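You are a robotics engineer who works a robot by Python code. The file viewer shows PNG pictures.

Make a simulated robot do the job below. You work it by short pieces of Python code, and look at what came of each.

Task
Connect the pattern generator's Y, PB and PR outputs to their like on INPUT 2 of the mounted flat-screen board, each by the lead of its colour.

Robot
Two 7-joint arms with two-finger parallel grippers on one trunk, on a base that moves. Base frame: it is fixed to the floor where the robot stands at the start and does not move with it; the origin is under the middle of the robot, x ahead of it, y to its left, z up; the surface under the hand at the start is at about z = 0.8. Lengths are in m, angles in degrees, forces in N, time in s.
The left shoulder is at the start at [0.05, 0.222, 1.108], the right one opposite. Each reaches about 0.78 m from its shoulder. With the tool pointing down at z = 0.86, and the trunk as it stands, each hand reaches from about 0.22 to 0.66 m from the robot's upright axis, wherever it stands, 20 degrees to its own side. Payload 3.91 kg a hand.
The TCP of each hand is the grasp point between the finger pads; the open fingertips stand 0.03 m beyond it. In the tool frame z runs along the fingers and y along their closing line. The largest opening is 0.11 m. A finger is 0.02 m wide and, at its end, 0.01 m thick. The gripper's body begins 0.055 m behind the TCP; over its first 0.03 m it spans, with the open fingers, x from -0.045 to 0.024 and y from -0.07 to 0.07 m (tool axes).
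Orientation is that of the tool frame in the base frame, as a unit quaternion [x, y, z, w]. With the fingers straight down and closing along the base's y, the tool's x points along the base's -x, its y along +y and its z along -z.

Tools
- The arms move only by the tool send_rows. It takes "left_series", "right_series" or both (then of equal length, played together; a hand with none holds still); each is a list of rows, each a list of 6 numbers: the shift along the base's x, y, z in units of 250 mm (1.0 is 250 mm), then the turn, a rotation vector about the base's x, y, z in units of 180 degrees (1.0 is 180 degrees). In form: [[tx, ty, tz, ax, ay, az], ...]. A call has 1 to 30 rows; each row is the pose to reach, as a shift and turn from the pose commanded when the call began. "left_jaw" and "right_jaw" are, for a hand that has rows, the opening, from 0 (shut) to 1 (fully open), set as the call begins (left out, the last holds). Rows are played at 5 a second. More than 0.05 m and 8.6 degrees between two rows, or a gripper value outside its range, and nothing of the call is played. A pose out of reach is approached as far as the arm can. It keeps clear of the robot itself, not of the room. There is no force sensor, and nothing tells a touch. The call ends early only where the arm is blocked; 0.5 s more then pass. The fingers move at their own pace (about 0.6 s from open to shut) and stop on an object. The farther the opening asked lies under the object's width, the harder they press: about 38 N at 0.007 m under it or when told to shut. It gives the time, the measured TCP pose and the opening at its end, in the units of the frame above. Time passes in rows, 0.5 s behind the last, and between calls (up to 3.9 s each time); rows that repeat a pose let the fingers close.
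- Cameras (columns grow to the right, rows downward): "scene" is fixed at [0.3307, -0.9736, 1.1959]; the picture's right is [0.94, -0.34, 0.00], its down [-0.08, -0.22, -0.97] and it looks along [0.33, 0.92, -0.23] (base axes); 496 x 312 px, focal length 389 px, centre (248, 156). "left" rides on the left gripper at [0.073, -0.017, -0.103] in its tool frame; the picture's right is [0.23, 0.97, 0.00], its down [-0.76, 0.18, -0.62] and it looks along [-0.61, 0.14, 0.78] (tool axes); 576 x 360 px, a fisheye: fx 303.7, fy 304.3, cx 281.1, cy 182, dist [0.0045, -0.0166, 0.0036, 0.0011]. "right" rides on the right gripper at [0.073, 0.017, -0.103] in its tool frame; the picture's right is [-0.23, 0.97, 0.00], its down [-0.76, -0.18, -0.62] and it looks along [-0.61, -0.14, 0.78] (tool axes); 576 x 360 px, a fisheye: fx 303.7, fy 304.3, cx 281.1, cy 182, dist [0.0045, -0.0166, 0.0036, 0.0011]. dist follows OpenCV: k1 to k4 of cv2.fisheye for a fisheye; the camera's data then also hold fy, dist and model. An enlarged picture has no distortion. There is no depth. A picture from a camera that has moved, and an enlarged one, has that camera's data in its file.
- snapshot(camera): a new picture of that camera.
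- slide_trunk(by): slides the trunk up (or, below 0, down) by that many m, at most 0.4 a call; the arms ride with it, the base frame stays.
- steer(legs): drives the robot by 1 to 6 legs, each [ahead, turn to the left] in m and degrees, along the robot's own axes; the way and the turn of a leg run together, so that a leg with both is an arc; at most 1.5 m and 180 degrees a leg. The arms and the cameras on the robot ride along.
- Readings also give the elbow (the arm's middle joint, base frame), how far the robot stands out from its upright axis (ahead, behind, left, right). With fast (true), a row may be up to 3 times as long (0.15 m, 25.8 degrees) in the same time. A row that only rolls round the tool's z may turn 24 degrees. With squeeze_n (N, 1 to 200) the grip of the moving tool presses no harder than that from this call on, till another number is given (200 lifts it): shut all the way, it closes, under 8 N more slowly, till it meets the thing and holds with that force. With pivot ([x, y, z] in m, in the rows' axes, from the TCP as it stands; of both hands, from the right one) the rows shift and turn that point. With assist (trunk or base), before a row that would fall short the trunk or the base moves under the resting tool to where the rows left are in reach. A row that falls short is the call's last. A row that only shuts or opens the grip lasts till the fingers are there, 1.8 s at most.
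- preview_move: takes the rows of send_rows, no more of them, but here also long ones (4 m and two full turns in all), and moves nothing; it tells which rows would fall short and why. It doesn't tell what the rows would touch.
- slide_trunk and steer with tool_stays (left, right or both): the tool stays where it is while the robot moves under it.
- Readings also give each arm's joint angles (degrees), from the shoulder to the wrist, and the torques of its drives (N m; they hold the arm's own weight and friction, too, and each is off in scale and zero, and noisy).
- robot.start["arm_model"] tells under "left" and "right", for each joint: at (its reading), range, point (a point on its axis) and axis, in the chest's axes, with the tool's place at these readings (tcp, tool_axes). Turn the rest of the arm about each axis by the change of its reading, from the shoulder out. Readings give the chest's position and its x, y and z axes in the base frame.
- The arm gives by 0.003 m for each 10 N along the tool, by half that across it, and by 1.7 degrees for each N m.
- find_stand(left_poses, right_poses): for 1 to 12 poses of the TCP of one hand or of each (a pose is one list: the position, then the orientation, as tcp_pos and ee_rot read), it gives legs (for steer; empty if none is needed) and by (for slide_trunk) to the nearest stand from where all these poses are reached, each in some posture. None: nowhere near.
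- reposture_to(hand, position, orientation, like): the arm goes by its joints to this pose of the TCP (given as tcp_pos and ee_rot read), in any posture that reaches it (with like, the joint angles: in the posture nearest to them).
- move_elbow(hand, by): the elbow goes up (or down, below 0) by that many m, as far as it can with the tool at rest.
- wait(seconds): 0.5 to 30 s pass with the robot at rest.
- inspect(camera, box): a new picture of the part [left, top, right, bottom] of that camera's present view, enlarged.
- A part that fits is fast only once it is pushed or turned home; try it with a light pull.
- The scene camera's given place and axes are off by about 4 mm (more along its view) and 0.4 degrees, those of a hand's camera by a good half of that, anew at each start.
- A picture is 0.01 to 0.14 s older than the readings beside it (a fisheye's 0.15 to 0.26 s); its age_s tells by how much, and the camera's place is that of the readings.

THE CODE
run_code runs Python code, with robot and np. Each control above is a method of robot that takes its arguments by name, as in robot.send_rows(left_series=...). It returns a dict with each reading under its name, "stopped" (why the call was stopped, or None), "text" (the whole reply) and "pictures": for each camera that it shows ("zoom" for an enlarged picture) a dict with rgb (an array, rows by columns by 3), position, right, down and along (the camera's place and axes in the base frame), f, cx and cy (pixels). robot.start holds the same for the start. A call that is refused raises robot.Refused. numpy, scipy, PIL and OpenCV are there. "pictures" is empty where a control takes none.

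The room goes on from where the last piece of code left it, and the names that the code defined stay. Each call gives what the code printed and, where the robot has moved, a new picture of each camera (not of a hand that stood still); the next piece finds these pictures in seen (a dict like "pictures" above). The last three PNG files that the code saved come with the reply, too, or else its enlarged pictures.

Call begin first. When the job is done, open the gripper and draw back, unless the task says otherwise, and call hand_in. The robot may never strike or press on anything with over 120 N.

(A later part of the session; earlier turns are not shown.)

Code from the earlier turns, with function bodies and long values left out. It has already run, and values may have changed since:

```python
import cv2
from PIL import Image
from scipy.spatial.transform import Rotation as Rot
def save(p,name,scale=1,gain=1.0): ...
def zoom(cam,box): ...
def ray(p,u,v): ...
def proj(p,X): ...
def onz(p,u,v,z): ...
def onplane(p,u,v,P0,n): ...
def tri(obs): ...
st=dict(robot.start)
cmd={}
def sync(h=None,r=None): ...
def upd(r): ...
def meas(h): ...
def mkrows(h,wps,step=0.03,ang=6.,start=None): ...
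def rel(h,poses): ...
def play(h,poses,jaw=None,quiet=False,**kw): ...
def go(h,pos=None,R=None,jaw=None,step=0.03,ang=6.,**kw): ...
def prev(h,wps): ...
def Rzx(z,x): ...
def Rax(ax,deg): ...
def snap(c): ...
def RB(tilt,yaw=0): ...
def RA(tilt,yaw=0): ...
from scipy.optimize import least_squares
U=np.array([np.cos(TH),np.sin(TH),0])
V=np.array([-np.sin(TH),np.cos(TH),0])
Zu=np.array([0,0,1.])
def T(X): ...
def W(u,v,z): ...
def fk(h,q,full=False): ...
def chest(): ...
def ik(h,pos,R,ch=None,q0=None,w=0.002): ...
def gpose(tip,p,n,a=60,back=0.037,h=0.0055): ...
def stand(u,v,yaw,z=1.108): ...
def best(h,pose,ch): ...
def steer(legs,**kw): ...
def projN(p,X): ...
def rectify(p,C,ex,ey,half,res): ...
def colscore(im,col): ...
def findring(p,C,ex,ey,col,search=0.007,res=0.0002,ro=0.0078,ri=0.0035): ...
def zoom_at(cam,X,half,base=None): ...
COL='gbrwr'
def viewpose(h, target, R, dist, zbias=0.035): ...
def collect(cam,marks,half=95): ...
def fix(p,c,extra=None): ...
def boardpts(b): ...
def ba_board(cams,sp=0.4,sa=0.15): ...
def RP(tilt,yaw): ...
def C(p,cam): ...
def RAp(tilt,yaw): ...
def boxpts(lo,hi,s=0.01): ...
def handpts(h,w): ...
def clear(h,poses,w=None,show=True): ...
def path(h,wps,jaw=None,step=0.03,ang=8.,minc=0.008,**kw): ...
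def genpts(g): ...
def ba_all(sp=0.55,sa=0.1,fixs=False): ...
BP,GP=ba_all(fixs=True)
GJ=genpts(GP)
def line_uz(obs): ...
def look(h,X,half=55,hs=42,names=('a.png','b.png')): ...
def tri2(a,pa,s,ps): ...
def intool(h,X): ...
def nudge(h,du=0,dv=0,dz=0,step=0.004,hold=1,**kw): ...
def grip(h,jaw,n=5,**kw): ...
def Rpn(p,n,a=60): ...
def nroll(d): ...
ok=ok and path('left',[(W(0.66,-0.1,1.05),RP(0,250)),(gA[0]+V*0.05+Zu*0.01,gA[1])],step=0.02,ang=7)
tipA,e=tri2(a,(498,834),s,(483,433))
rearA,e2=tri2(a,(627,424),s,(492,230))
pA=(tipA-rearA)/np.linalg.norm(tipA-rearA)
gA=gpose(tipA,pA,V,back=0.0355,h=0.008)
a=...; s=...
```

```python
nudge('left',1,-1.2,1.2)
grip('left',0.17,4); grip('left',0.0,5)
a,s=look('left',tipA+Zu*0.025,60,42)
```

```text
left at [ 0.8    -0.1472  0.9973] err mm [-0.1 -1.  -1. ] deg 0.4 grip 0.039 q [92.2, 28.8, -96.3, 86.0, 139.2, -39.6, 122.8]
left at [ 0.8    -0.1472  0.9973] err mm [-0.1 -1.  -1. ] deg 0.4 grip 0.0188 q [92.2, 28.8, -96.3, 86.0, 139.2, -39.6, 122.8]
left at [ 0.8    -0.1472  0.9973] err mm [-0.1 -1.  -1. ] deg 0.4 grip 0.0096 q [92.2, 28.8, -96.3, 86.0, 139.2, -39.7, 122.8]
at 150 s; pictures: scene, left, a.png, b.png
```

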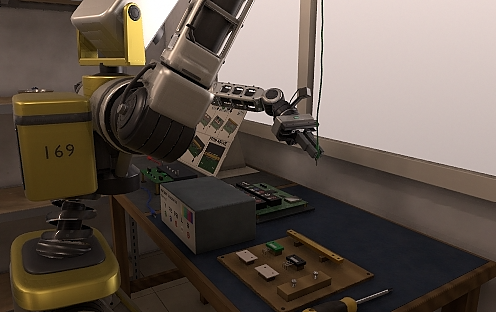

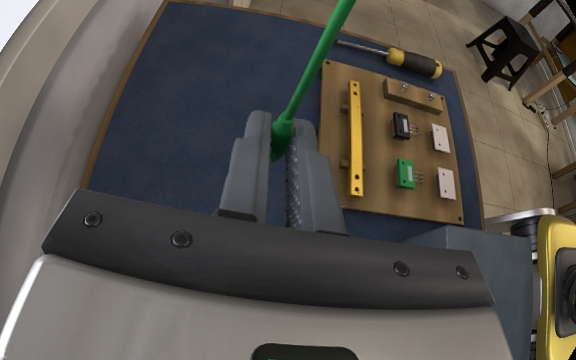

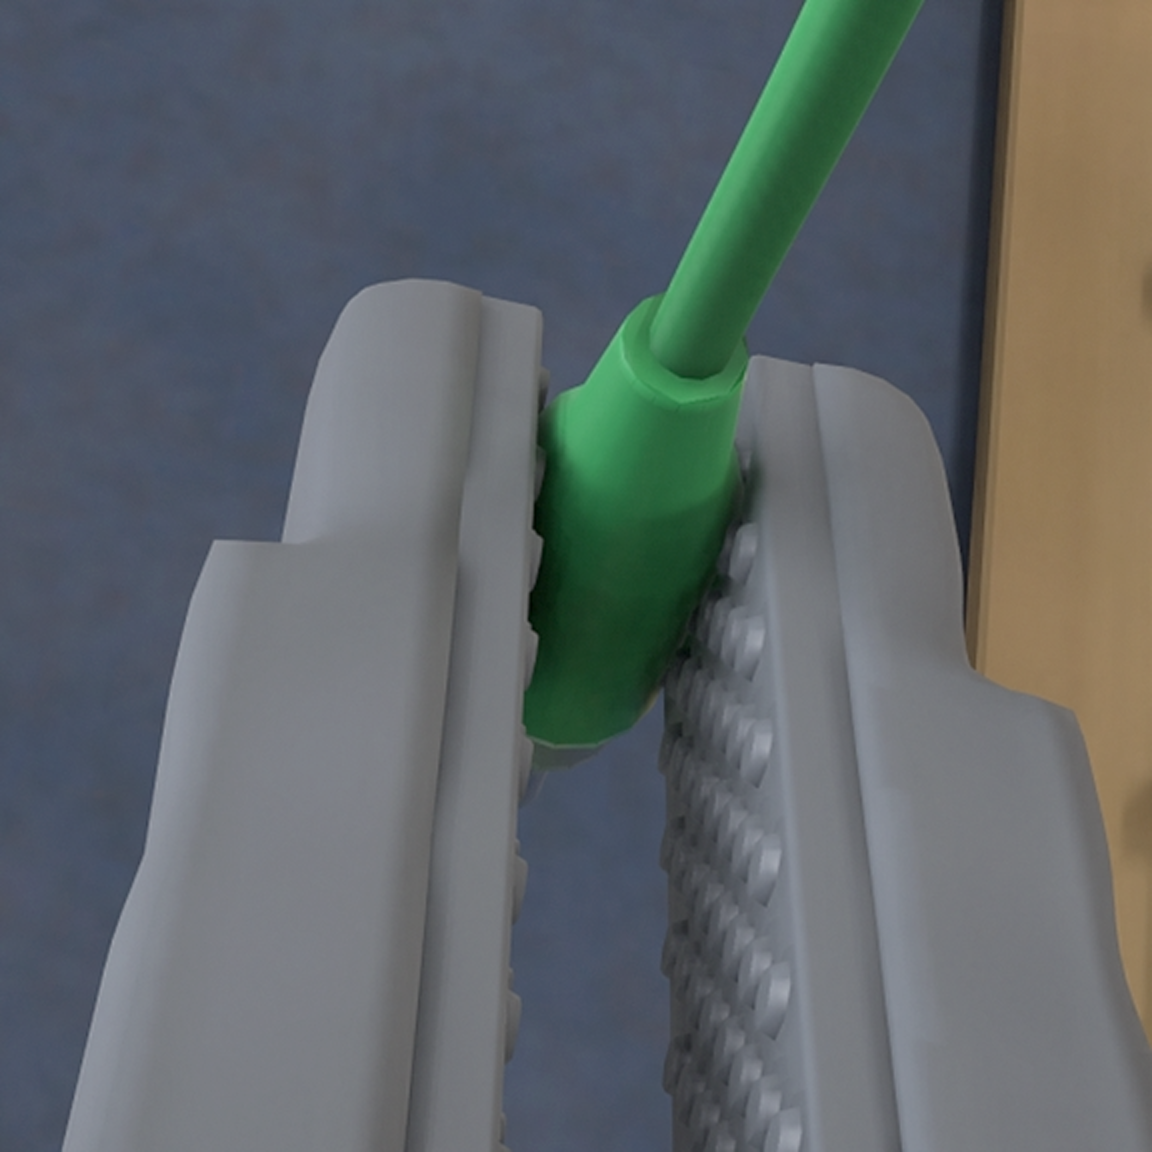

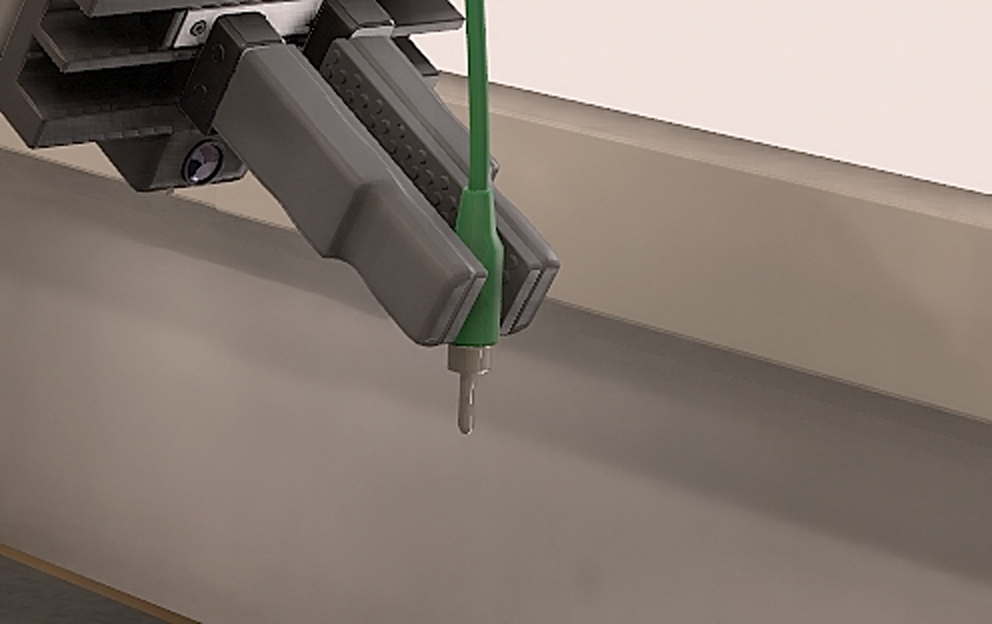

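```python
PL=dict(s1=0.013,s2=0.019,s3=0.040,L=0.0512,r=0.006,rc=0.0045,rp=0.0016)
def fitplug(cons,tip0,p0,wp=0.0,show=True):
    # cons: (pic,kind,args,u,v) with pixel coords at 2x
    p0=np.array(p0)/np.linalg.norm(p0); e1=np.cross(p0,[0.3,0.5,0.8]); e1/=np.linalg.norm(e1); e2=np.cross(p0,e1)
    def un(x):
        p=p0+e1*x[3]/50+e2*x[4]/50; return tip0+x[:3]/1000,p/np.linalg.norm(p)
    def f(x):
        t,p=un(x); out=[]
        for pic,kind,ar,u,v in cons:
            o,d=ray(pic,u/2,v/2); dist=np.linalg.norm(t-o); k=pic['f']*2/dist
            if kind=='pt': out+=list(2*projN(pic,t-p*ar)-[u,v])
            elif kind=='sil':
                n=np.cross(d,p); n/=np.linalg.norm(n); out.append((abs((o-t)@n)-ar)*k)
            elif kind=='rim':
                c=t-p*ar[0]; X=o+d*((c-o)@p)/(d@p); out.append((np.linalg.norm(X-c)-ar[1])*k)
        return np.r_[out,x[3:]*wp,x[:3]*1e-3]
    s_=least_squares(f,np.zeros(5)); t,p=un(s_.x)
    if show: print('resid px',np.round(f(s_.x)[:-5],1))
    return t,p
tA,pA=fitplug([(a,'pt',PL['L'],685,349),(a,'pt',0.0005,516,789),(s,'pt',0,466,433),(s,'pt',PL['L'],478,190)],tipA,pA)
HP={}
def setheld(h,t,p):
    P,R=meas(h); HP[h]=(R.inv().apply(t-P),R.inv().apply(p)); print(h,'tip in tool',HP[h][0],'dir',HP[h][1],'a=%.1f yaw=%.1f'%(np.degrees(np.arctan2(-HP[h][1][0],HP[h][1][2])),np.degrees(np.arcsin(HP[h][1][1]))))
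setheld('left',tA,pA)
g0=gpose([0,0,0],U,Zu,back=0.0355,h=0.005); HP['right']=(g0[1].inv().apply(-g0[0]),g0[1].inv().apply(U)); print(HP['right'])
def held(h,pose=None):
    P,R=pose or meas(h); return P+R.apply(HP[h][0]),R.apply(HP[h][1])
def rear(h,pose=None): t,p=held(h,pose); return t-p*(PL['L']+0.015)
def hpose(h,tip,p,n):
    p=np.array(p,float)/np.linalg.norm(p); n=np.array(n,float); n=n-p*(n@p); n/=np.linalg.norm(n)
    pt=HP[h][1]; nt=np.array([0,0,-1.]); nt=nt-pt*(nt@pt); nt/=np.linalg.norm(nt)
    R=Rot.from_matrix(np.c_[p,n,np.cross(p,n)]@np.c_[pt,nt,np.cross(pt,nt)].T)
    return np.array(tip)-R.apply(HP[h][0]),R
print('span',np.linalg.norm(rear('left')-rear('right')))
gy=np.radians(GP[3]); GU=np.array([np.cos(gy),np.sin(gy),0]); GV=np.cross(Zu,GU)
for sd in [(0.0,-0.263,0),(0.05,-0.263,0),(0.1,-0.263,0),(0.05,-0.263,0,1.18),(0.1,-0.263,0,1.18)]:
    print(sd,best('left',hpose('left',GJ['g0']-GU*0.01,GU,Zu),stand(*sd)))
```

```text
resid px [-0.6 -0.8 -1.  -1.2 -4.9  0.7 -4.5  1.3]
left tip in tool [-0.0267  0.0022  0.0386] dir [-0.864   0.0082  0.5033] a=59.8 yaw=0.5
(array([-0.0232, -0.    ,  0.0434]), array([-0.866,  0.   ,  0.5  ]))
span 0.4575559275196158
(0.0, -0.263, 0) err 0.0 margin 11 q [ 54  39 -75 133  33 -99  81] elbow [0.25 0.13 0.97]
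(0.05, -0.263, 0) err 0.0 margin 2 q [  43   37  -71  142   25 -108   81] elbow [0.27 0.12 0.93]
(0.1, -0.263, 0) err 14.9 margin 1 q [  67   29  -95  143   45 -114  109] elbow [0.4  0.09 1.  ]
(0.05, -0.263, 0, 1.18) err 0.0 margin 10 q [ 16  33 -58 134   4 -99  63] elbow [0.18 0.11 0.93]
(0.1, -0.263, 0, 1.18) err 0.0 margin 3 q [   1   30  -54  141   -8 -100   56] elbow [0.16 0.09 0.91]
at 150 s; pictures: none, as the robot has not moved
```

```python
def span(h,poses):
    o='left' if h=='right' else 'right'
    if o not in HP or HP[o] is None: return 0
    ro=rear(o,cmd[o]); return max(np.linalg.norm(rear(h,po)-ro) for po in poses)
def tpath(h,wps,lim=0.43,**kw):
    sp=span(h,mkrows(h,wps)); print('max span %.3f'%sp)
    if sp>max(lim,np.linalg.norm(rear('left',cmd['left'])-rear('right',cmd['right']))+0.002): print('NOT MOVED: taut'); return False
    return path(h,wps,**kw)
Rr=Rpn(-V,nroll(65))
ok=tpath('right',[(W(0.72,-0.43,1.40),Rpn(-V,nroll(78)))],step=0.015)
ok=ok and tpath('left',[hpose('left',W(0.72,-0.20,1.05),V,Zu)],step=0.015,ang=6)
ok=ok and tpath('right',[(W(0.72,-0.47,1.33),Rr)],step=0.015)
save(snap('scene'),'a.png',2,1.3)
if ok: r=steer([[-0.27,0]])
```

```text
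max span 0.437
clearance [('finger-wall', np.float64(199.6), 6), ('cam-wall', np.float64(251.6), 6), ('body-wall', np.float64(253.3), 6)]
right at [ 0.7942 -0.2716  1.3995] err mm [ 0.5 -0.7 -0.5] deg 0.3 grip 0.01 q [148.9, 24.2, -99.0, 91.4, -118.0, 102.8, -18.7]
max span 0.378
clearance [('body-wall', np.float64(132.7), 0), ('body-gen', np.float64(140.5), 0), ('finger-jig', np.float64(144.4), 0)]
left at [ 0.7557 -0.0874  1.0686] err mm [-0.9 -0.3 -1.3] deg 0.3 grip 0.0098 q [127.2, -10.7, -124.8, 61.4, 125.6, -103.4, 143.6]
max span 0.355
clearance [('finger-wall', np.float64(198.6), 5), ('body-wall', np.float64(235.7), 5), ('cam-wall', np.float64(241.3), 5)]
right at [ 0.802  -0.3096  1.3307] err mm [0.  0.4 0.7] deg 0.4 grip 0.01 q [145.2, 32.9, -99.2, 99.8, -111.4, 105.0, -21.4]
stopped None robot uv [-0.0111 -0.2662] yaw rel 0.09999999999999964 chest [-0.0101 -0.2622  1.1082]
at 159 s; pictures: scene, right, left, a.png
```

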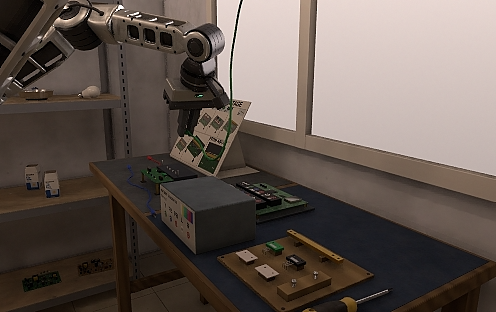

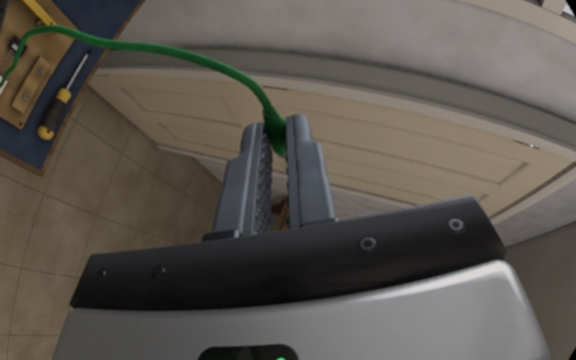

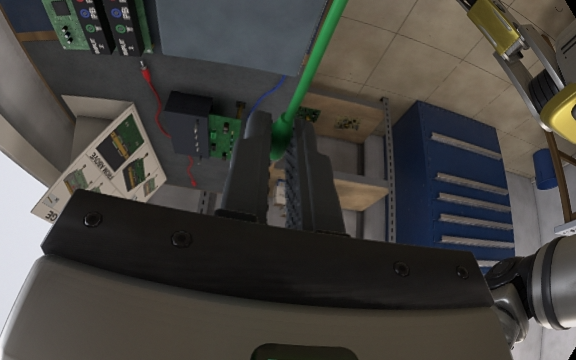

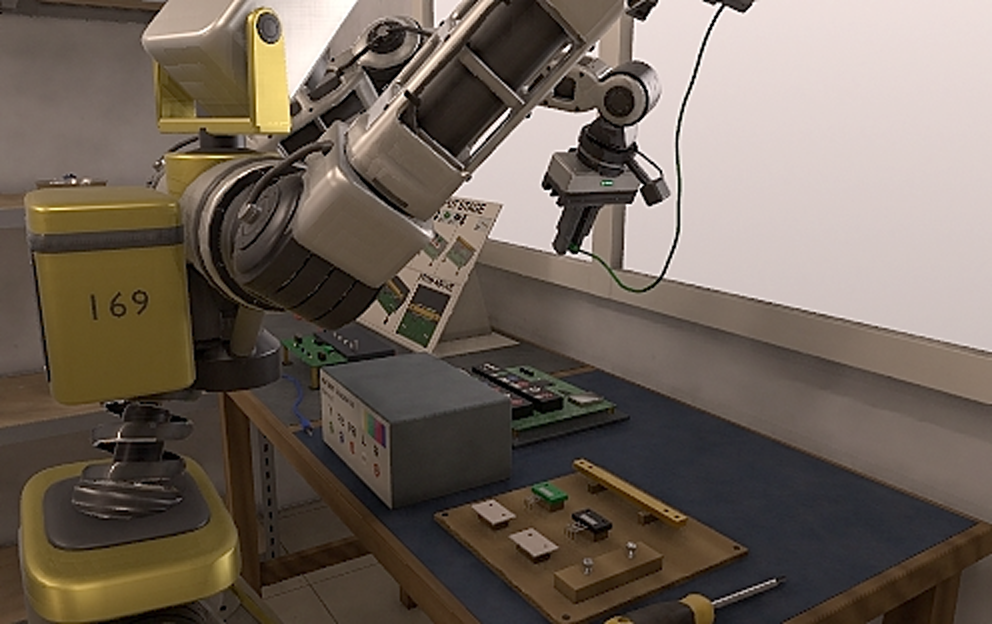

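```python
ok=tpath('left',[hpose('left',W(0.41,-0.14,1.03),GU,Zu)],step=0.015,ang=6)
ok=ok and tpath('right',[(W(0.42,-0.46,1.20),Rpn(-V,nroll(35)))],step=0.015)
ok=ok and tpath('left',[hpose('left',GJ['g0']-GU*0.025+Zu*0.10,GU,Zu)],step=0.015,ang=6)
ok=ok and tpath('right',[(W(0.38,-0.44,1.11),Rpn(-V,nroll(20)))],step=0.015)
ok=ok and tpath('left',[hpose('left',GJ['g0']-GU*0.015,GU,Zu)],step=0.012,ang=6)
if ok: a,s=look('left',GJ['g0']-GU*0.02,75,42)
```

```text
max span 0.441
NOT MOVED: taut
at 159 s; pictures: none, as the robot has not moved
```

```python
ok=tpath('right',[(W(0.42,-0.48,1.26),Rpn(-V,nroll(50)))],step=0.015)
ok=ok and tpath('left',[hpose('left',W(0.41,-0.14,1.03),GU,Zu)],step=0.015,ang=6)
ok=ok and tpath('right',[(W(0.40,-0.46,1.18),Rpn(-V,nroll(35)))],step=0.015)
ok=ok and tpath('left',[hpose('left',GJ['g0']-GU*0.025+Zu*0.10,GU,Zu)],step=0.015,ang=6)
ok=ok and tpath('right',[(W(0.38,-0.44,1.11),Rpn(-V,nroll(20)))],step=0.015)
ok=ok and tpath('left',[hpose('left',GJ['g0']-GU*0.015,GU,Zu)],step=0.012,ang=6)
if ok: a,s=look('left',GJ['g0']-GU*0.02,75,42)
```

```text
max span 0.306
clearance [('body-gen', np.float64(355.0), 5), ('finger-gen', np.float64(366.1), 5), ('cam-gen', np.float64(375.5), 5)]
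right at [ 0.5128 -0.3846  1.2581] err mm [ 2.2 -2.4 -1.9] deg 0.2 grip 0.01 q [148.1, 36.3, -105.9, 108.2, -97.1, 105.7, -19.5]
max span 0.393
clearance [('finger-gen', np.float64(126.3), 11), ('cam-gen', np.float64(193.5), 4), ('body-gen', np.float64(194.0), 8)]
left at [ 0.389  -0.0621  1.05  ] err mm [0.1 0.  0.1] deg 0.2 grip 0.0098 q [140.9, 37.7, -117.3, 132.0, 93.2, -68.7, 88.8]
max span 0.371
clearance [('finger-gen', np.float64(284.5), 5), ('body-gen', np.float64(301.3), 5), ('finger-jig', np.float64(302.0), 5)]
right at [ 0.4877 -0.3667  1.1796] err mm [ 0.8  0.1 -0.4] deg 0.1 grip 0.01 q [144.6, 33.1, -109.8, 112.8, -85.5, 105.0, -14.8]
max span 0.372
clearance [('finger-gen', np.float64(54.2), 6), ('finger-table', np.float64(125.4), 6), ('body-gen', np.float64(135.5), 6)]
left at [ 0.3826 -0.0716  0.9554] err mm [-1.2  1.6  0.7] deg 0.2 grip 0.0098 q [129.2, 30.8, -125.5, 137.4, 71.7, -63.6, 107.5]
max span 0.351
clearance [('finger-gen', np.float64(219.3), 5), ('finger-jig', np.float64(236.9), 5), ('cam-gen', np.float64(241.7), 5)]
right at [ 0.4646 -0.3532  1.1078] err mm [ 1.4 -1.8 -2.2] deg 0.2 grip 0.01 q [140.0, 28.4, -114.2, 113.8, -75.6, 101.5, -13.1]
max span 0.368
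clearance [('finger-table', np.float64(25.5), 8), ('finger-gen', np.float64(32.4), 8), ('body-gen', np.float64(51.1), 8)]
left at [ 0.3922 -0.0714  0.8541] err mm [-1.4 -0.2 -0.6] deg 0.2 grip 0.0093 q [107.6, 28.8, -128.9, 132.2, 48.7, -67.2, 115.1]
at 173 s; pictures: scene, right, left, a.png, b.png
```

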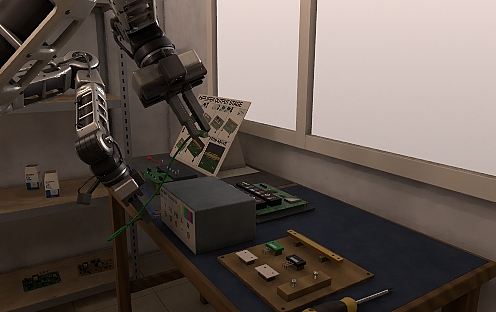

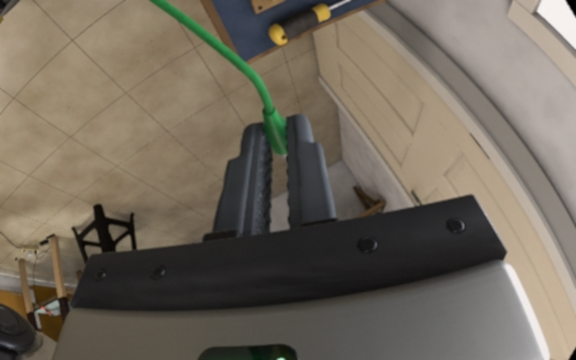

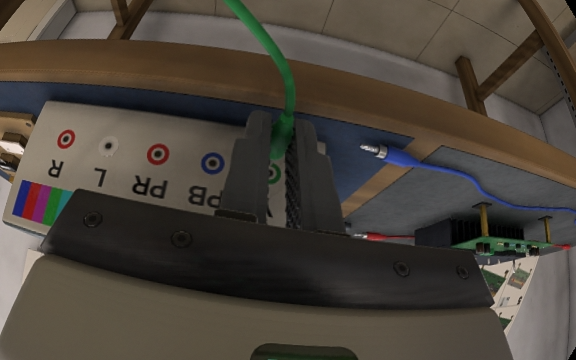

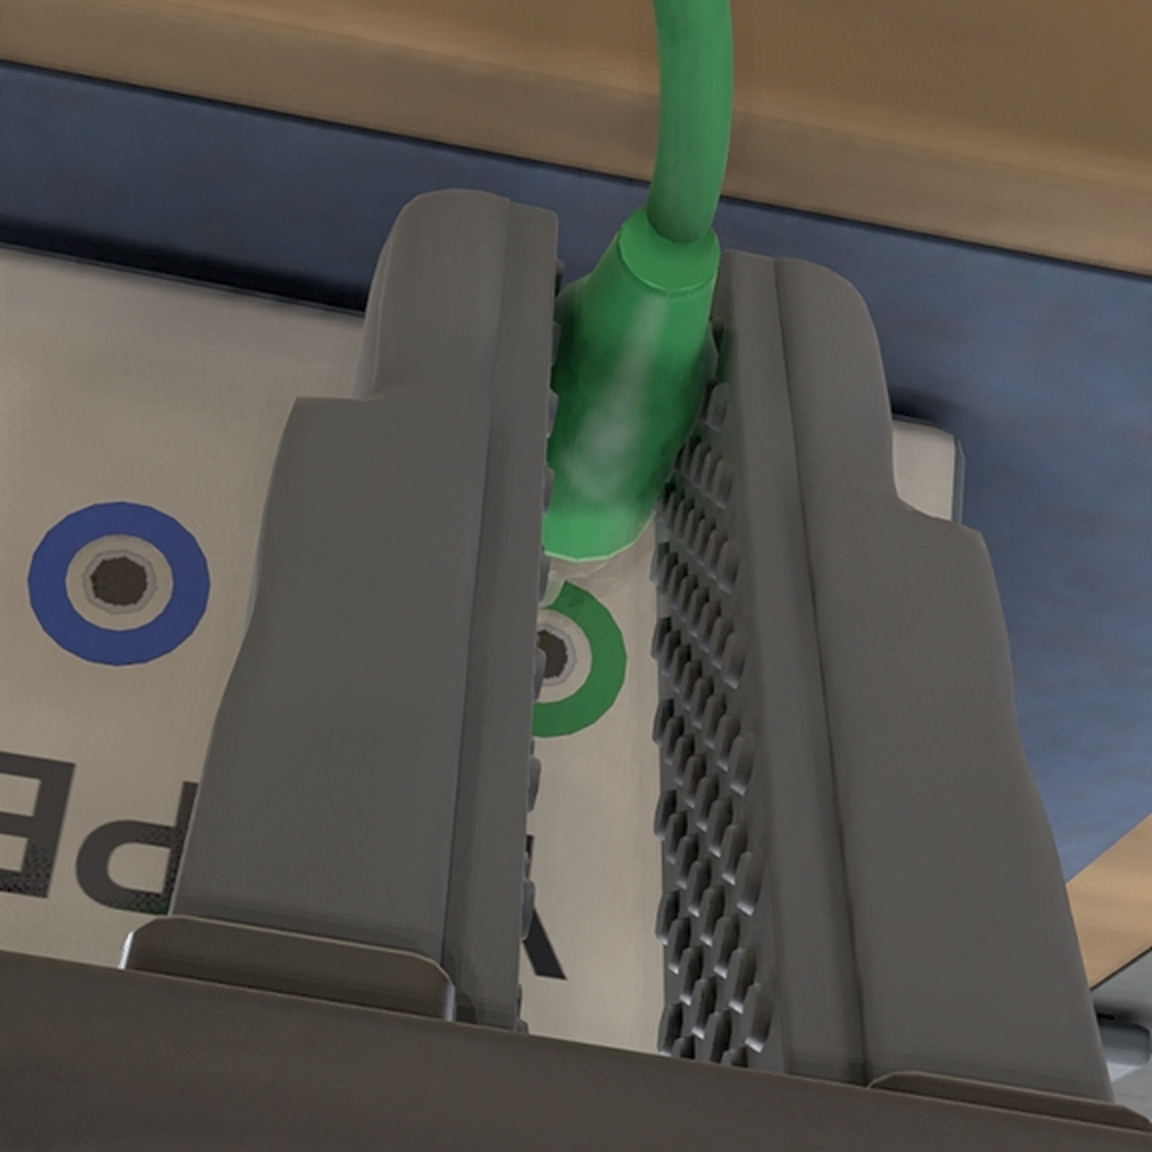

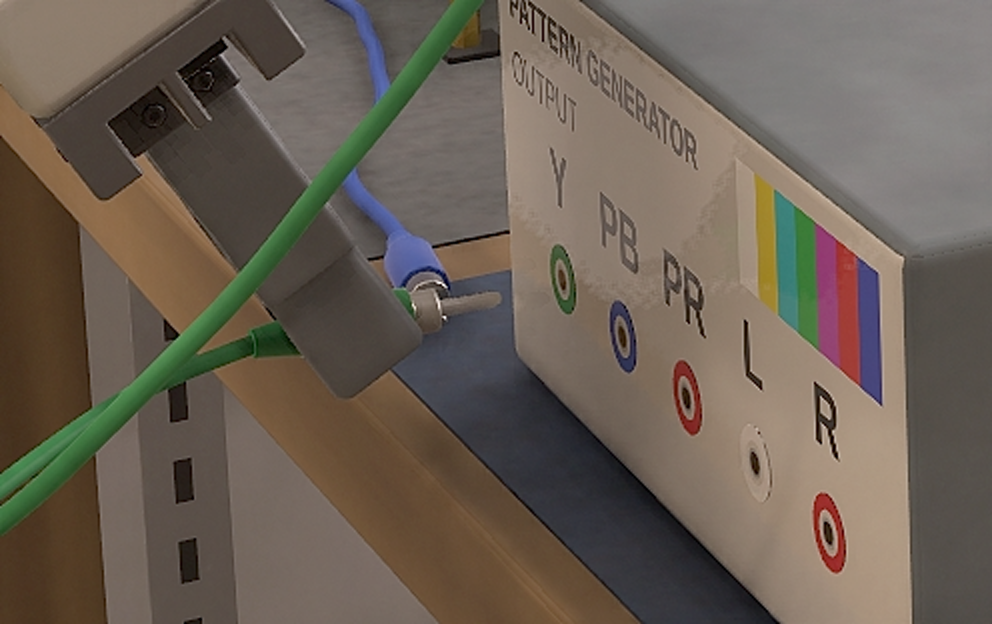

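```python
def reg(pic,pts):
    def mk(x): q=dict(pic); q['position']=pic['position']+x/1000; return q
    def f(x):
        q=mk(x); return np.r_[np.concatenate([2*projN(q,X)-[u,v] for X,u,v in pts]),x/1.0]
    r=least_squares(f,np.zeros(3)); print('reg shift',np.round(r.x,2),'resid',np.round(f(r.x)[:-3],1)); return mk(r.x)
def autoreg(pic,marks,thr=0.85):
    pts=[]
    for X,ex,ey,col in marks:
        try: uv,sc=findring(pic,X,ex,ey,col,search=0.004)
        except Exception: continue
        if uv is not None and sc>thr: pts.append((X,*(2*uv)))
    return pts
GMK=[(GJ['g%d'%i],GV,Zu,COL[i]) for i in (0,1,2,4)]
def overlay(pic,t,p,name,extra=()):
    im=np.clip(255*(pic['rgb']/255.)**(1/1.3),0,255).astype(np.uint8); im=cv2.resize(im,None,fx=2,fy=2,interpolation=cv2.INTER_CUBIC)
    e1=np.cross(p,[0.3,0.5,0.8]); e1/=np.linalg.norm(e1); e2=np.cross(p,e1); an=np.linspace(0,2*np.pi,40)
    for s_,r_ in [(0.001,0.0016),(PL['s1'],0.0016),(PL['s1'],0.0045),(PL['s2'],0.006),(PL['s3'],0.006),(PL['L'],0.0034)]:
        uv=2*projN(pic,t-p*s_+r_*(np.outer(np.cos(an),e1)+np.outer(np.sin(an),e2)))-0.5
        cv2.polylines(im,[np.round(uv*16).astype(np.int32)],False,(255,255,0),1,cv2.LINE_AA,4)
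    for X in extra: cv2.drawMarker(im,tuple(np.round(2*projN(pic,X)).astype(int).tolist()),(255,0,255),cv2.MARKER_CROSS,14,1)
    Image.fromarray(im).save(name)
def relgen(t,p,j):
    d=(t-GJ[j])*1000; print('tip rel jack: in %.2f  left %.2f  up %.2f | yaw-left %.2f pitch-up %.2f'%(d@GU,d@GV,d[2],np.degrees(np.arcsin(p@GV)),np.degrees(np.arcsin(p[2]))))
ar=reg(a,autoreg(a,GMK)+[(GJ['g0'],544,657)]); sr=reg(s,autoreg(s,GMK))
t0,p0=held('left'); relgen(t0,p0,'g0')
t,p=fitplug([(ar,'pt',PL['L'],669,251),(ar,'rim',(PL['s2'],0.006),548,553),(ar,'rim',(PL['s2'],0.006),590,561),(ar,'rim',(PL['s2'],0.006),635,540),(ar,'sil',0.0016,562,588),(sr,'pt',0,501,297),(sr,'pt',PL['L'],253,343)],t0,p0)
relgen(t,p,'g0'); overlay(ar,t,p,'a.png',[GJ['g0']]); overlay(sr,t,p,'b.png',[GJ['g0']])
```

```text
reg shift [ 0.91 -0.51  1.68] resid [-0.1  0.1]
reg shift [0.01 0.03 0.07] resid [ 0.1  0.  -0.2  0.   0.1 -0.1 -0.   0. ]
tip rel jack: in -16.44  left 0.02  up -0.69 | yaw-left -0.09 pitch-up -0.13
resid px [ -3.7  -1.6  10.4   2.  -13.9  -7.9  -3.   -1.1   4.8  -4.2]
tip rel jack: in -13.95  left 0.32  up -0.87 | yaw-left 3.59 pitch-up -2.64
at 173 s; pictures: a.png, b.png
```

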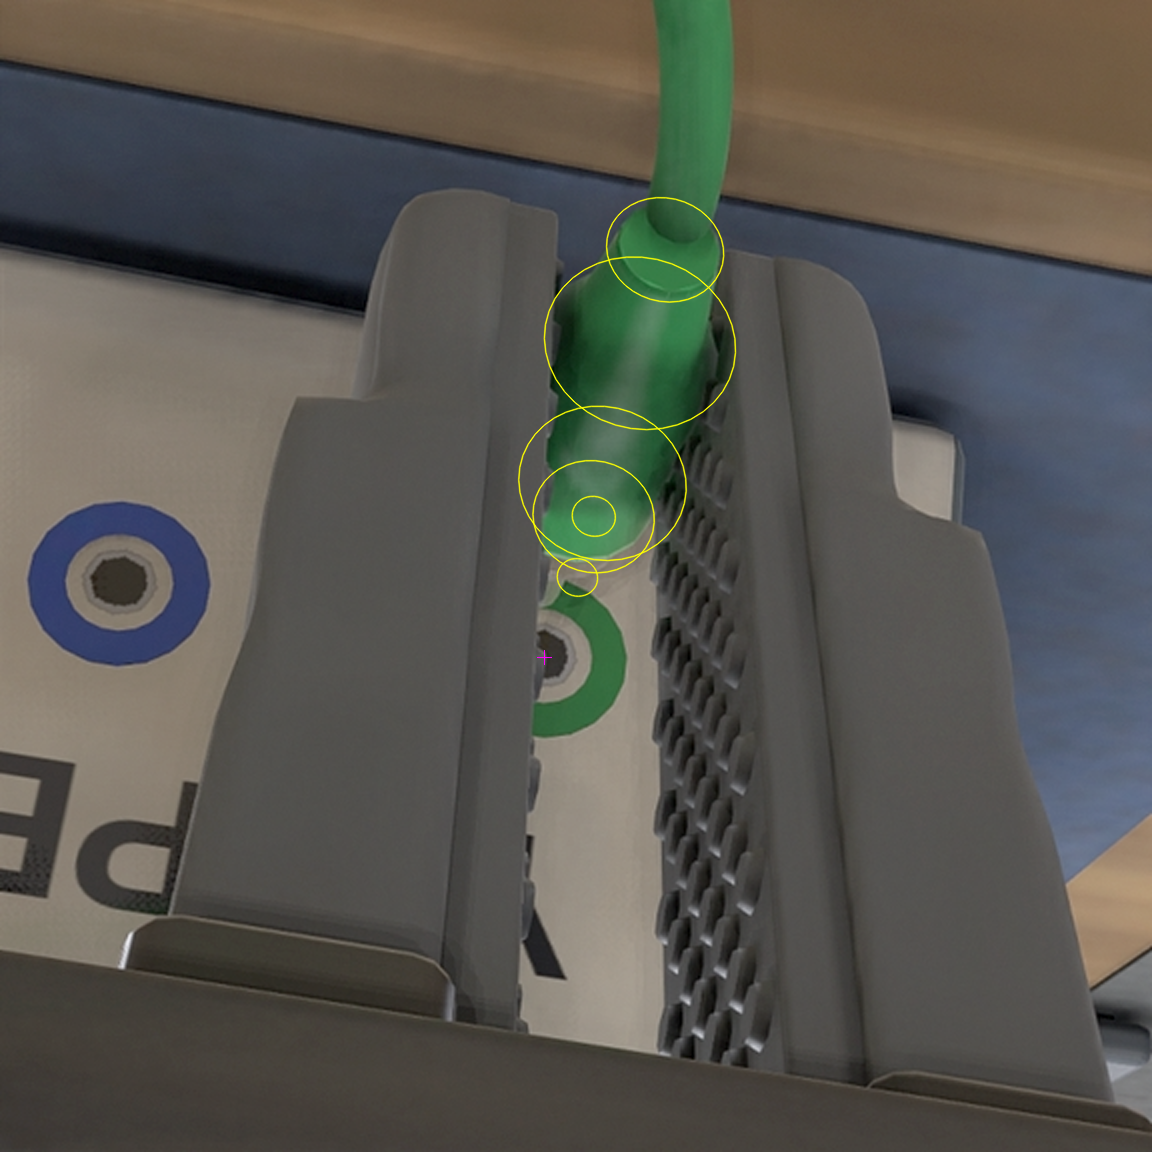

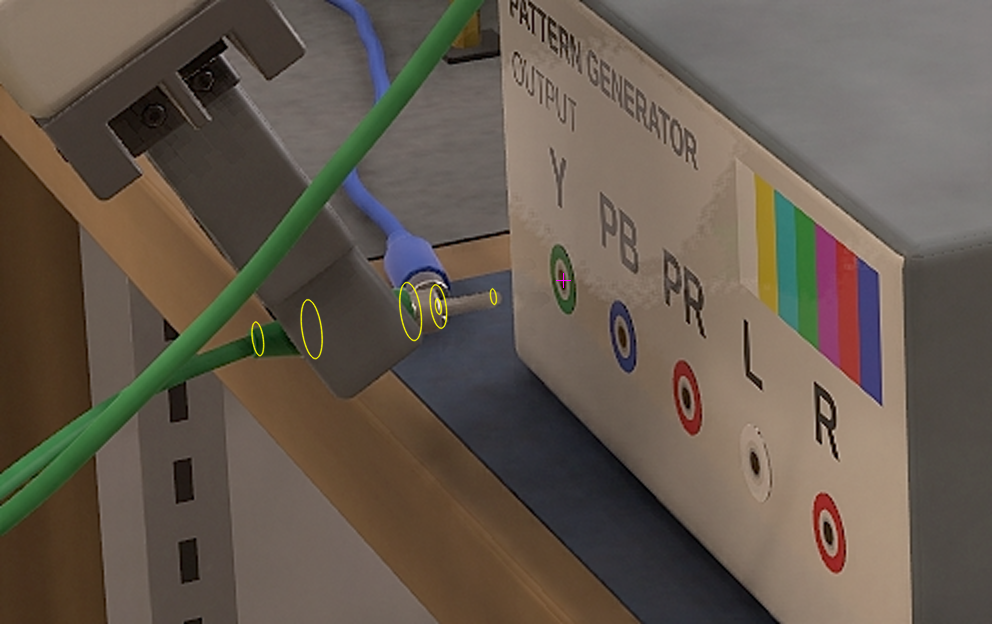

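```python
PL.update(r=0.0056,rc=0.0042,rr=0.003)
def fitplug(cons,tip0,p0,wp=0.0,show=True):
    p0=np.array(p0)/np.linalg.norm(p0); e1=np.cross(p0,[0.3,0.5,0.8]); e1/=np.linalg.norm(e1); e2=np.cross(p0,e1)
    def un(x):
        p=p0+e1*x[3]/50+e2*x[4]/50; return tip0+x[:3]/1000,p/np.linalg.norm(p)
    def f(x):
        t,p=un(x); out=[]
        for pic,kind,ar_,u,v in cons:
            o,d=ray(pic,u/2,v/2); k=pic['f']*2/np.linalg.norm(t-o)
            if kind=='pt': out+=list(2*projN(pic,t-p*ar_)-[u,v])
            elif kind=='sil':   # ar_>0: edge lies to the picture's right of the axis (or below, for a level axis); 0: on the axis
                n=np.cross(d,p); n/=np.linalg.norm(n); nr,nd=n@pic['right'],n@pic['down']
                if (nr if abs(nr)>abs(nd) else nd)<0: n=-n
                out.append(((o-t)@n-ar_)*k)
            elif kind=='rim':
                c=t-p*ar_[0]; X=o+d*((c-o)@p)/(d@p); out.append((np.linalg.norm(X-c)-ar_[1])*k)
        return np.r_[out,x[3:]*wp,x[:3]*1e-3]
    s_=least_squares(f,np.zeros(5)); t,p=un(s_.x)
    if show: print('resid px',np.round(f(s_.x)[:-5],1))
    return t,p
def overlay(pic,t,p,name,extra=()):
    im=np.clip(255*(pic['rgb']/255.)**(1/1.3),0,255).astype(np.uint8); im=cv2.resize(im,None,fx=2,fy=2,interpolation=cv2.INTER_CUBIC)
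    e1=np.cross(p,[0.3,0.5,0.8]); e1/=np.linalg.norm(e1); e2=np.cross(p,e1); an=np.linspace(0,2*np.pi,40)
    for s_,r_ in [(0.001,0.0016),(PL['s1'],0.0016),(PL['s1'],PL['rc']),(PL['s2'],PL['r']),(PL['s3'],PL['r']),(PL['L'],PL['rr'])]:
        uv=2*projN(pic,t-p*s_+r_*(np.outer(np.cos(an),e1)+np.outer(np.sin(an),e2)))-0.5
        cv2.polylines(im,[np.round(uv*16).astype(np.int32)],False,(255,255,0),1,cv2.LINE_AA,4)
    for X in extra: cv2.drawMarker(im,tuple(np.round(2*projN(pic,X)).astype(int).tolist()),(255,0,255),cv2.MARKER_CROSS,14,1)
    Image.fromarray(im).save(name)
ar=reg(a,[(GJ['g1'],119,583),(GJ['g0'],544,657)])
RIM=(PL['s2'],PL['r'])
t,p=fitplug([(ar,'pt',PL['L'],669,251),(ar,'rim',RIM,548,553),(ar,'rim',RIM,590,561),(ar,'rim',RIM,635,540),(ar,'sil',0.0016,562,588),(sr,'pt',0,501,297),(sr,'pt',PL['L'],258,343)],t0,p0)
relgen(t,p,'g0'); overlay(ar,t,p,'a.png',[GJ['g0']]); overlay(sr,t,p,'b.png',[GJ['g0']])
```

```text
reg shift [ 0.61 -0.62  1.81] resid [-0.1 -0.1  0.1  0.2]
resid px [-0.3 -0.9  0.5  1.  -0.6  0.2  2.1 -2.  -0.2 -4. ]
tip rel jack: in -13.75  left -2.52  up 0.27 | yaw-left 0.19 pitch-up -1.24
at 173 s; pictures: a.png, b.png
```

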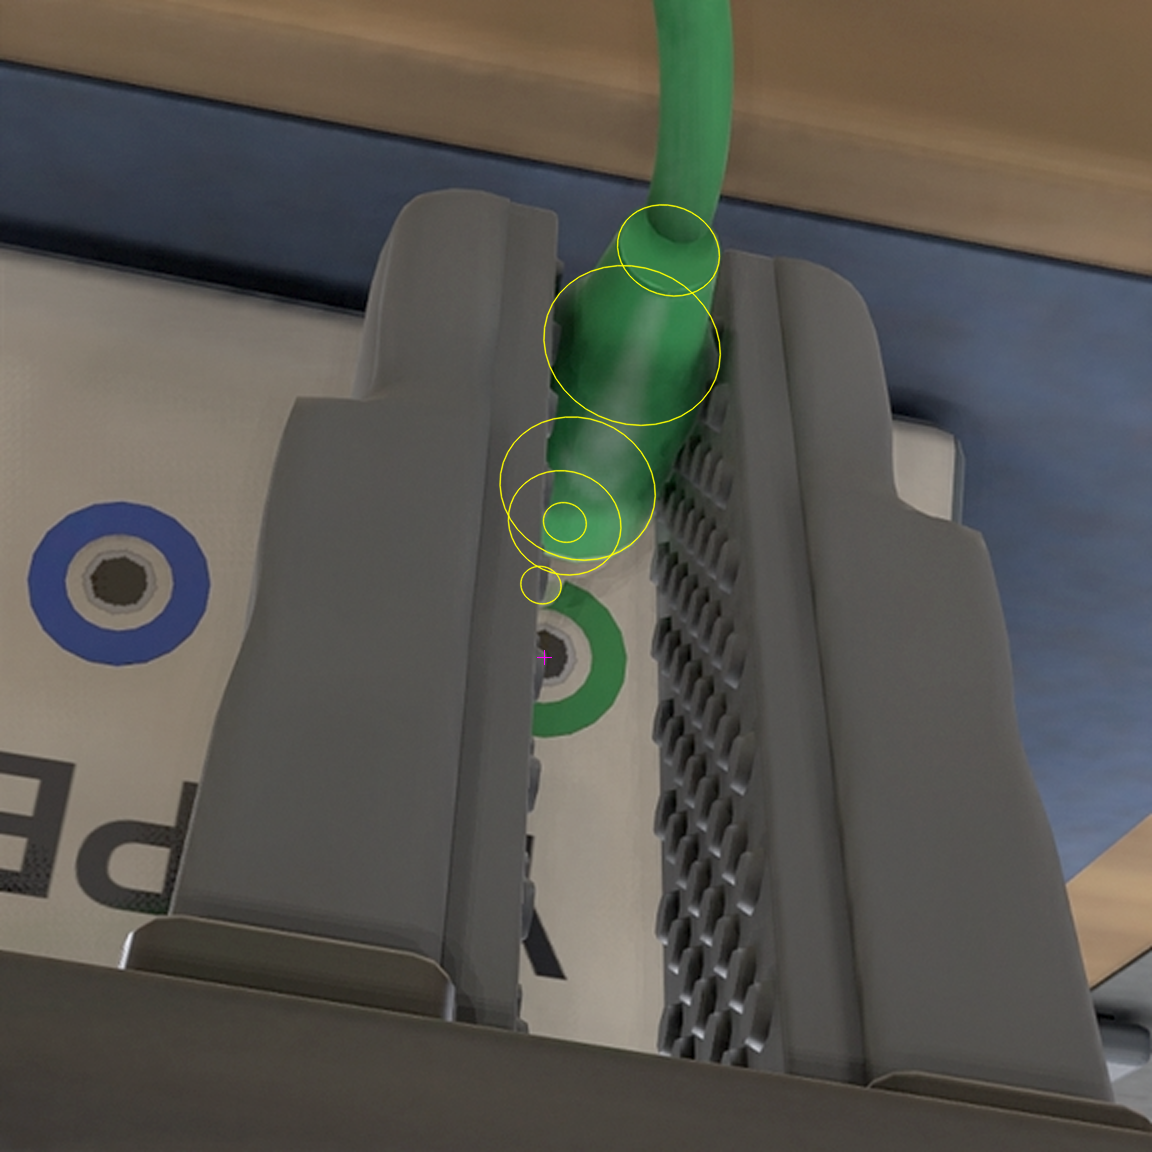

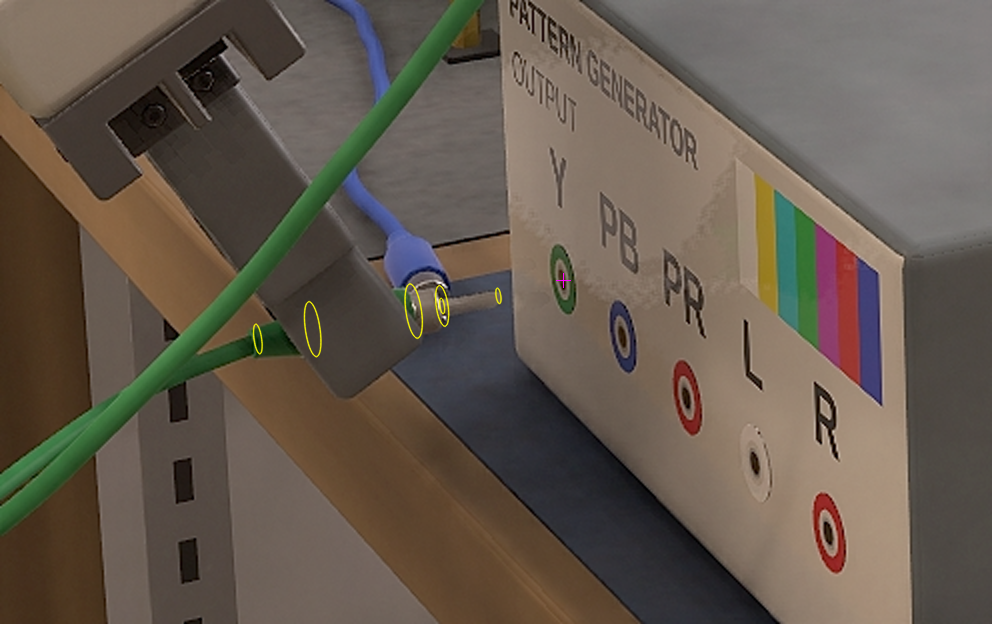

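```python
def nud(h,vec,step=0.003,hold=1,**kw):
    poses=mkrows(h,[(cmd[h][0]+np.array(vec)/1000,cmd[h][1])],step); poses+=[poses[-1]]*hold
    return play(h,poses,**kw)
setheld('left',t,p)
nud('left',GU*10.7+GV*2.5)
a,s=look('left',GJ['g0']-GU*0.012,60,42)
```

```text
left tip in tool [-0.0295 -0.0003  0.0391] dir [-0.8541  0.0129  0.52  ] a=58.7 yaw=0.7
left at [ 0.4035 -0.0672  0.8542] err mm [-0.1 -0.6 -0.5] deg 0.2 grip 0.0093 q [105.4, 31.2, -126.4, 130.3, 49.2, -67.8, 110.9]
at 174 s; pictures: scene, left, a.png, b.png
```

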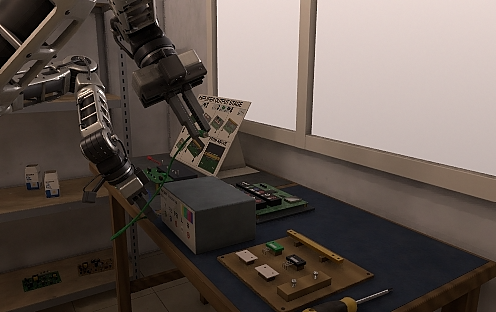

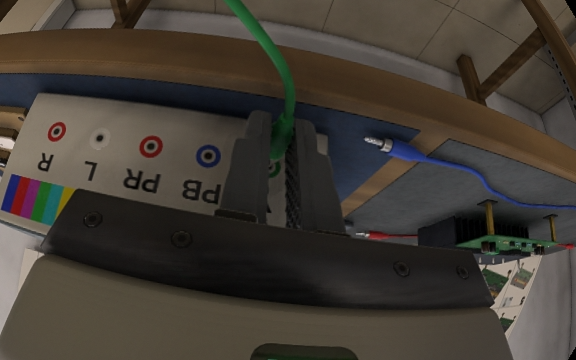

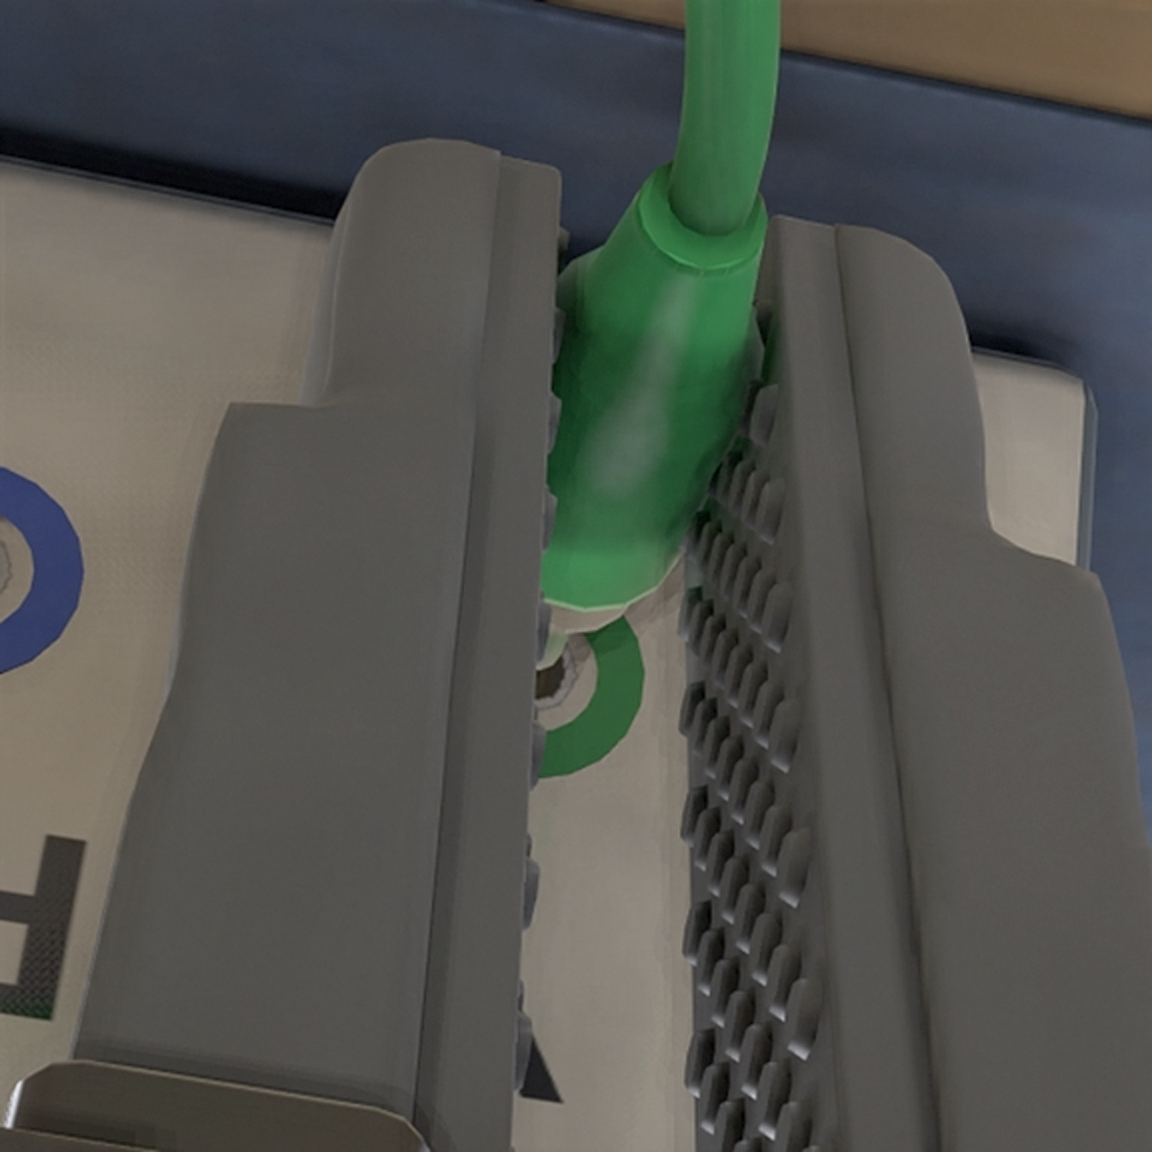

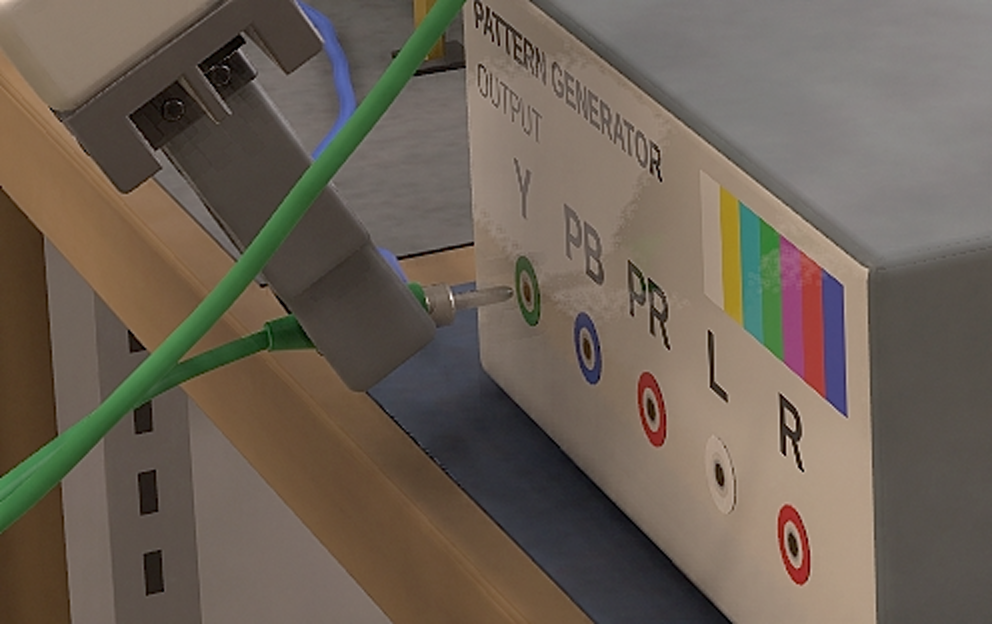

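```python
def regrim(pic,Cs,n,pts,ro=0.0079,extra=[]):
    # pts: (centre,u,v) points on the outer edge of a colour ring
    def mk(x): q=dict(pic); q['position']=pic['position']+x[:3]/1000; return q
    def f(x):
        q=mk(x); o=[(np.linalg.norm(onplane(q,u/2,v/2,c,n)-c)*1000-x[3])*12 for c,u,v in pts]
        for X,u,v in extra: o+=list(2*projN(q,X)-[u,v])
        return np.r_[o,x[:3]/1.5,(x[3]-ro*1000)*5]
    r=least_squares(f,np.r_[0,0,0,ro*1000]); print('regrim',np.round(r.x,2),np.round(f(r.x)[:-4],1)); return mk(r.x)
g0,g1=GJ['g0'],GJ['g1']
ar=regrim(a,None,GU,[(g0,644,680),(g0,545,776),(g0,613,747),(g0,630,625),(g1,83,570),(g1,2,467),(g1,2,673)]); sr=reg(s,autoreg(s,GMK[1:]))
t0,p0=held('left'); relgen(t0,p0,'g0')
t,p=fitplug([(ar,'pt',PL['L'],702,215),(ar,'rim',RIM,548,601),(ar,'rim',RIM,600,610),(ar,'rim',RIM,657,587),(ar,'sil',0.0016,566,643),(sr,'pt',0,514,291),(sr,'pt',PL['L'],270,335)],t0,p0)
relgen(t,p,'g0'); print(2*projN(ar,g0),2*projN(ar,t),2*projN(ar,t+GU*((g0-t)@GU)))
```

```text
regrim [-1.07  0.41  0.16  7.49] [ 0.4 -1.  -0.4  0.2 -0.3 -0.6  0.8]
reg shift [ 0.02 -0.01  0.06] resid [-0.2  0.1  0.1 -0.2  0.1  0.1]
tip rel jack: in -1.84  left -0.67  up 0.37 | yaw-left 0.19 pitch-up -1.24
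resid px [ 0.1  0.5 -0.3 -0.8 -0.   0.  -1.7  2.2  0.   3.6]
tip rel jack: in -3.29  left -0.04  up 0.29 | yaw-left -0.03 pitch-up -0.63
[528.3094 668.1538] [534.948  651.4552] [527.1897 672.0995]
at 174 s; pictures: none, as the robot has not moved
```

```python
tq0=np.array(st['left_joint torques'])
nud('left',GU*9.3,step=0.0015)
print(np.array(st['left_joint torques'])-tq0)
a,s=look('left',GJ['g0']-GU*0.012,60,42)
```

```text
left at [ 0.4106 -0.0652  0.8539] err mm [-2.1 -0.5 -0.8] deg 0.3 grip 0.0093 q [105.4, 31.3, -126.2, 128.6, 50.1, -66.7, 109.1]
[ 1.35  0.27  0.61 -1.27 -0.58 -0.35  0.03]
at 176 s; pictures: scene, left, a.png, b.png
```

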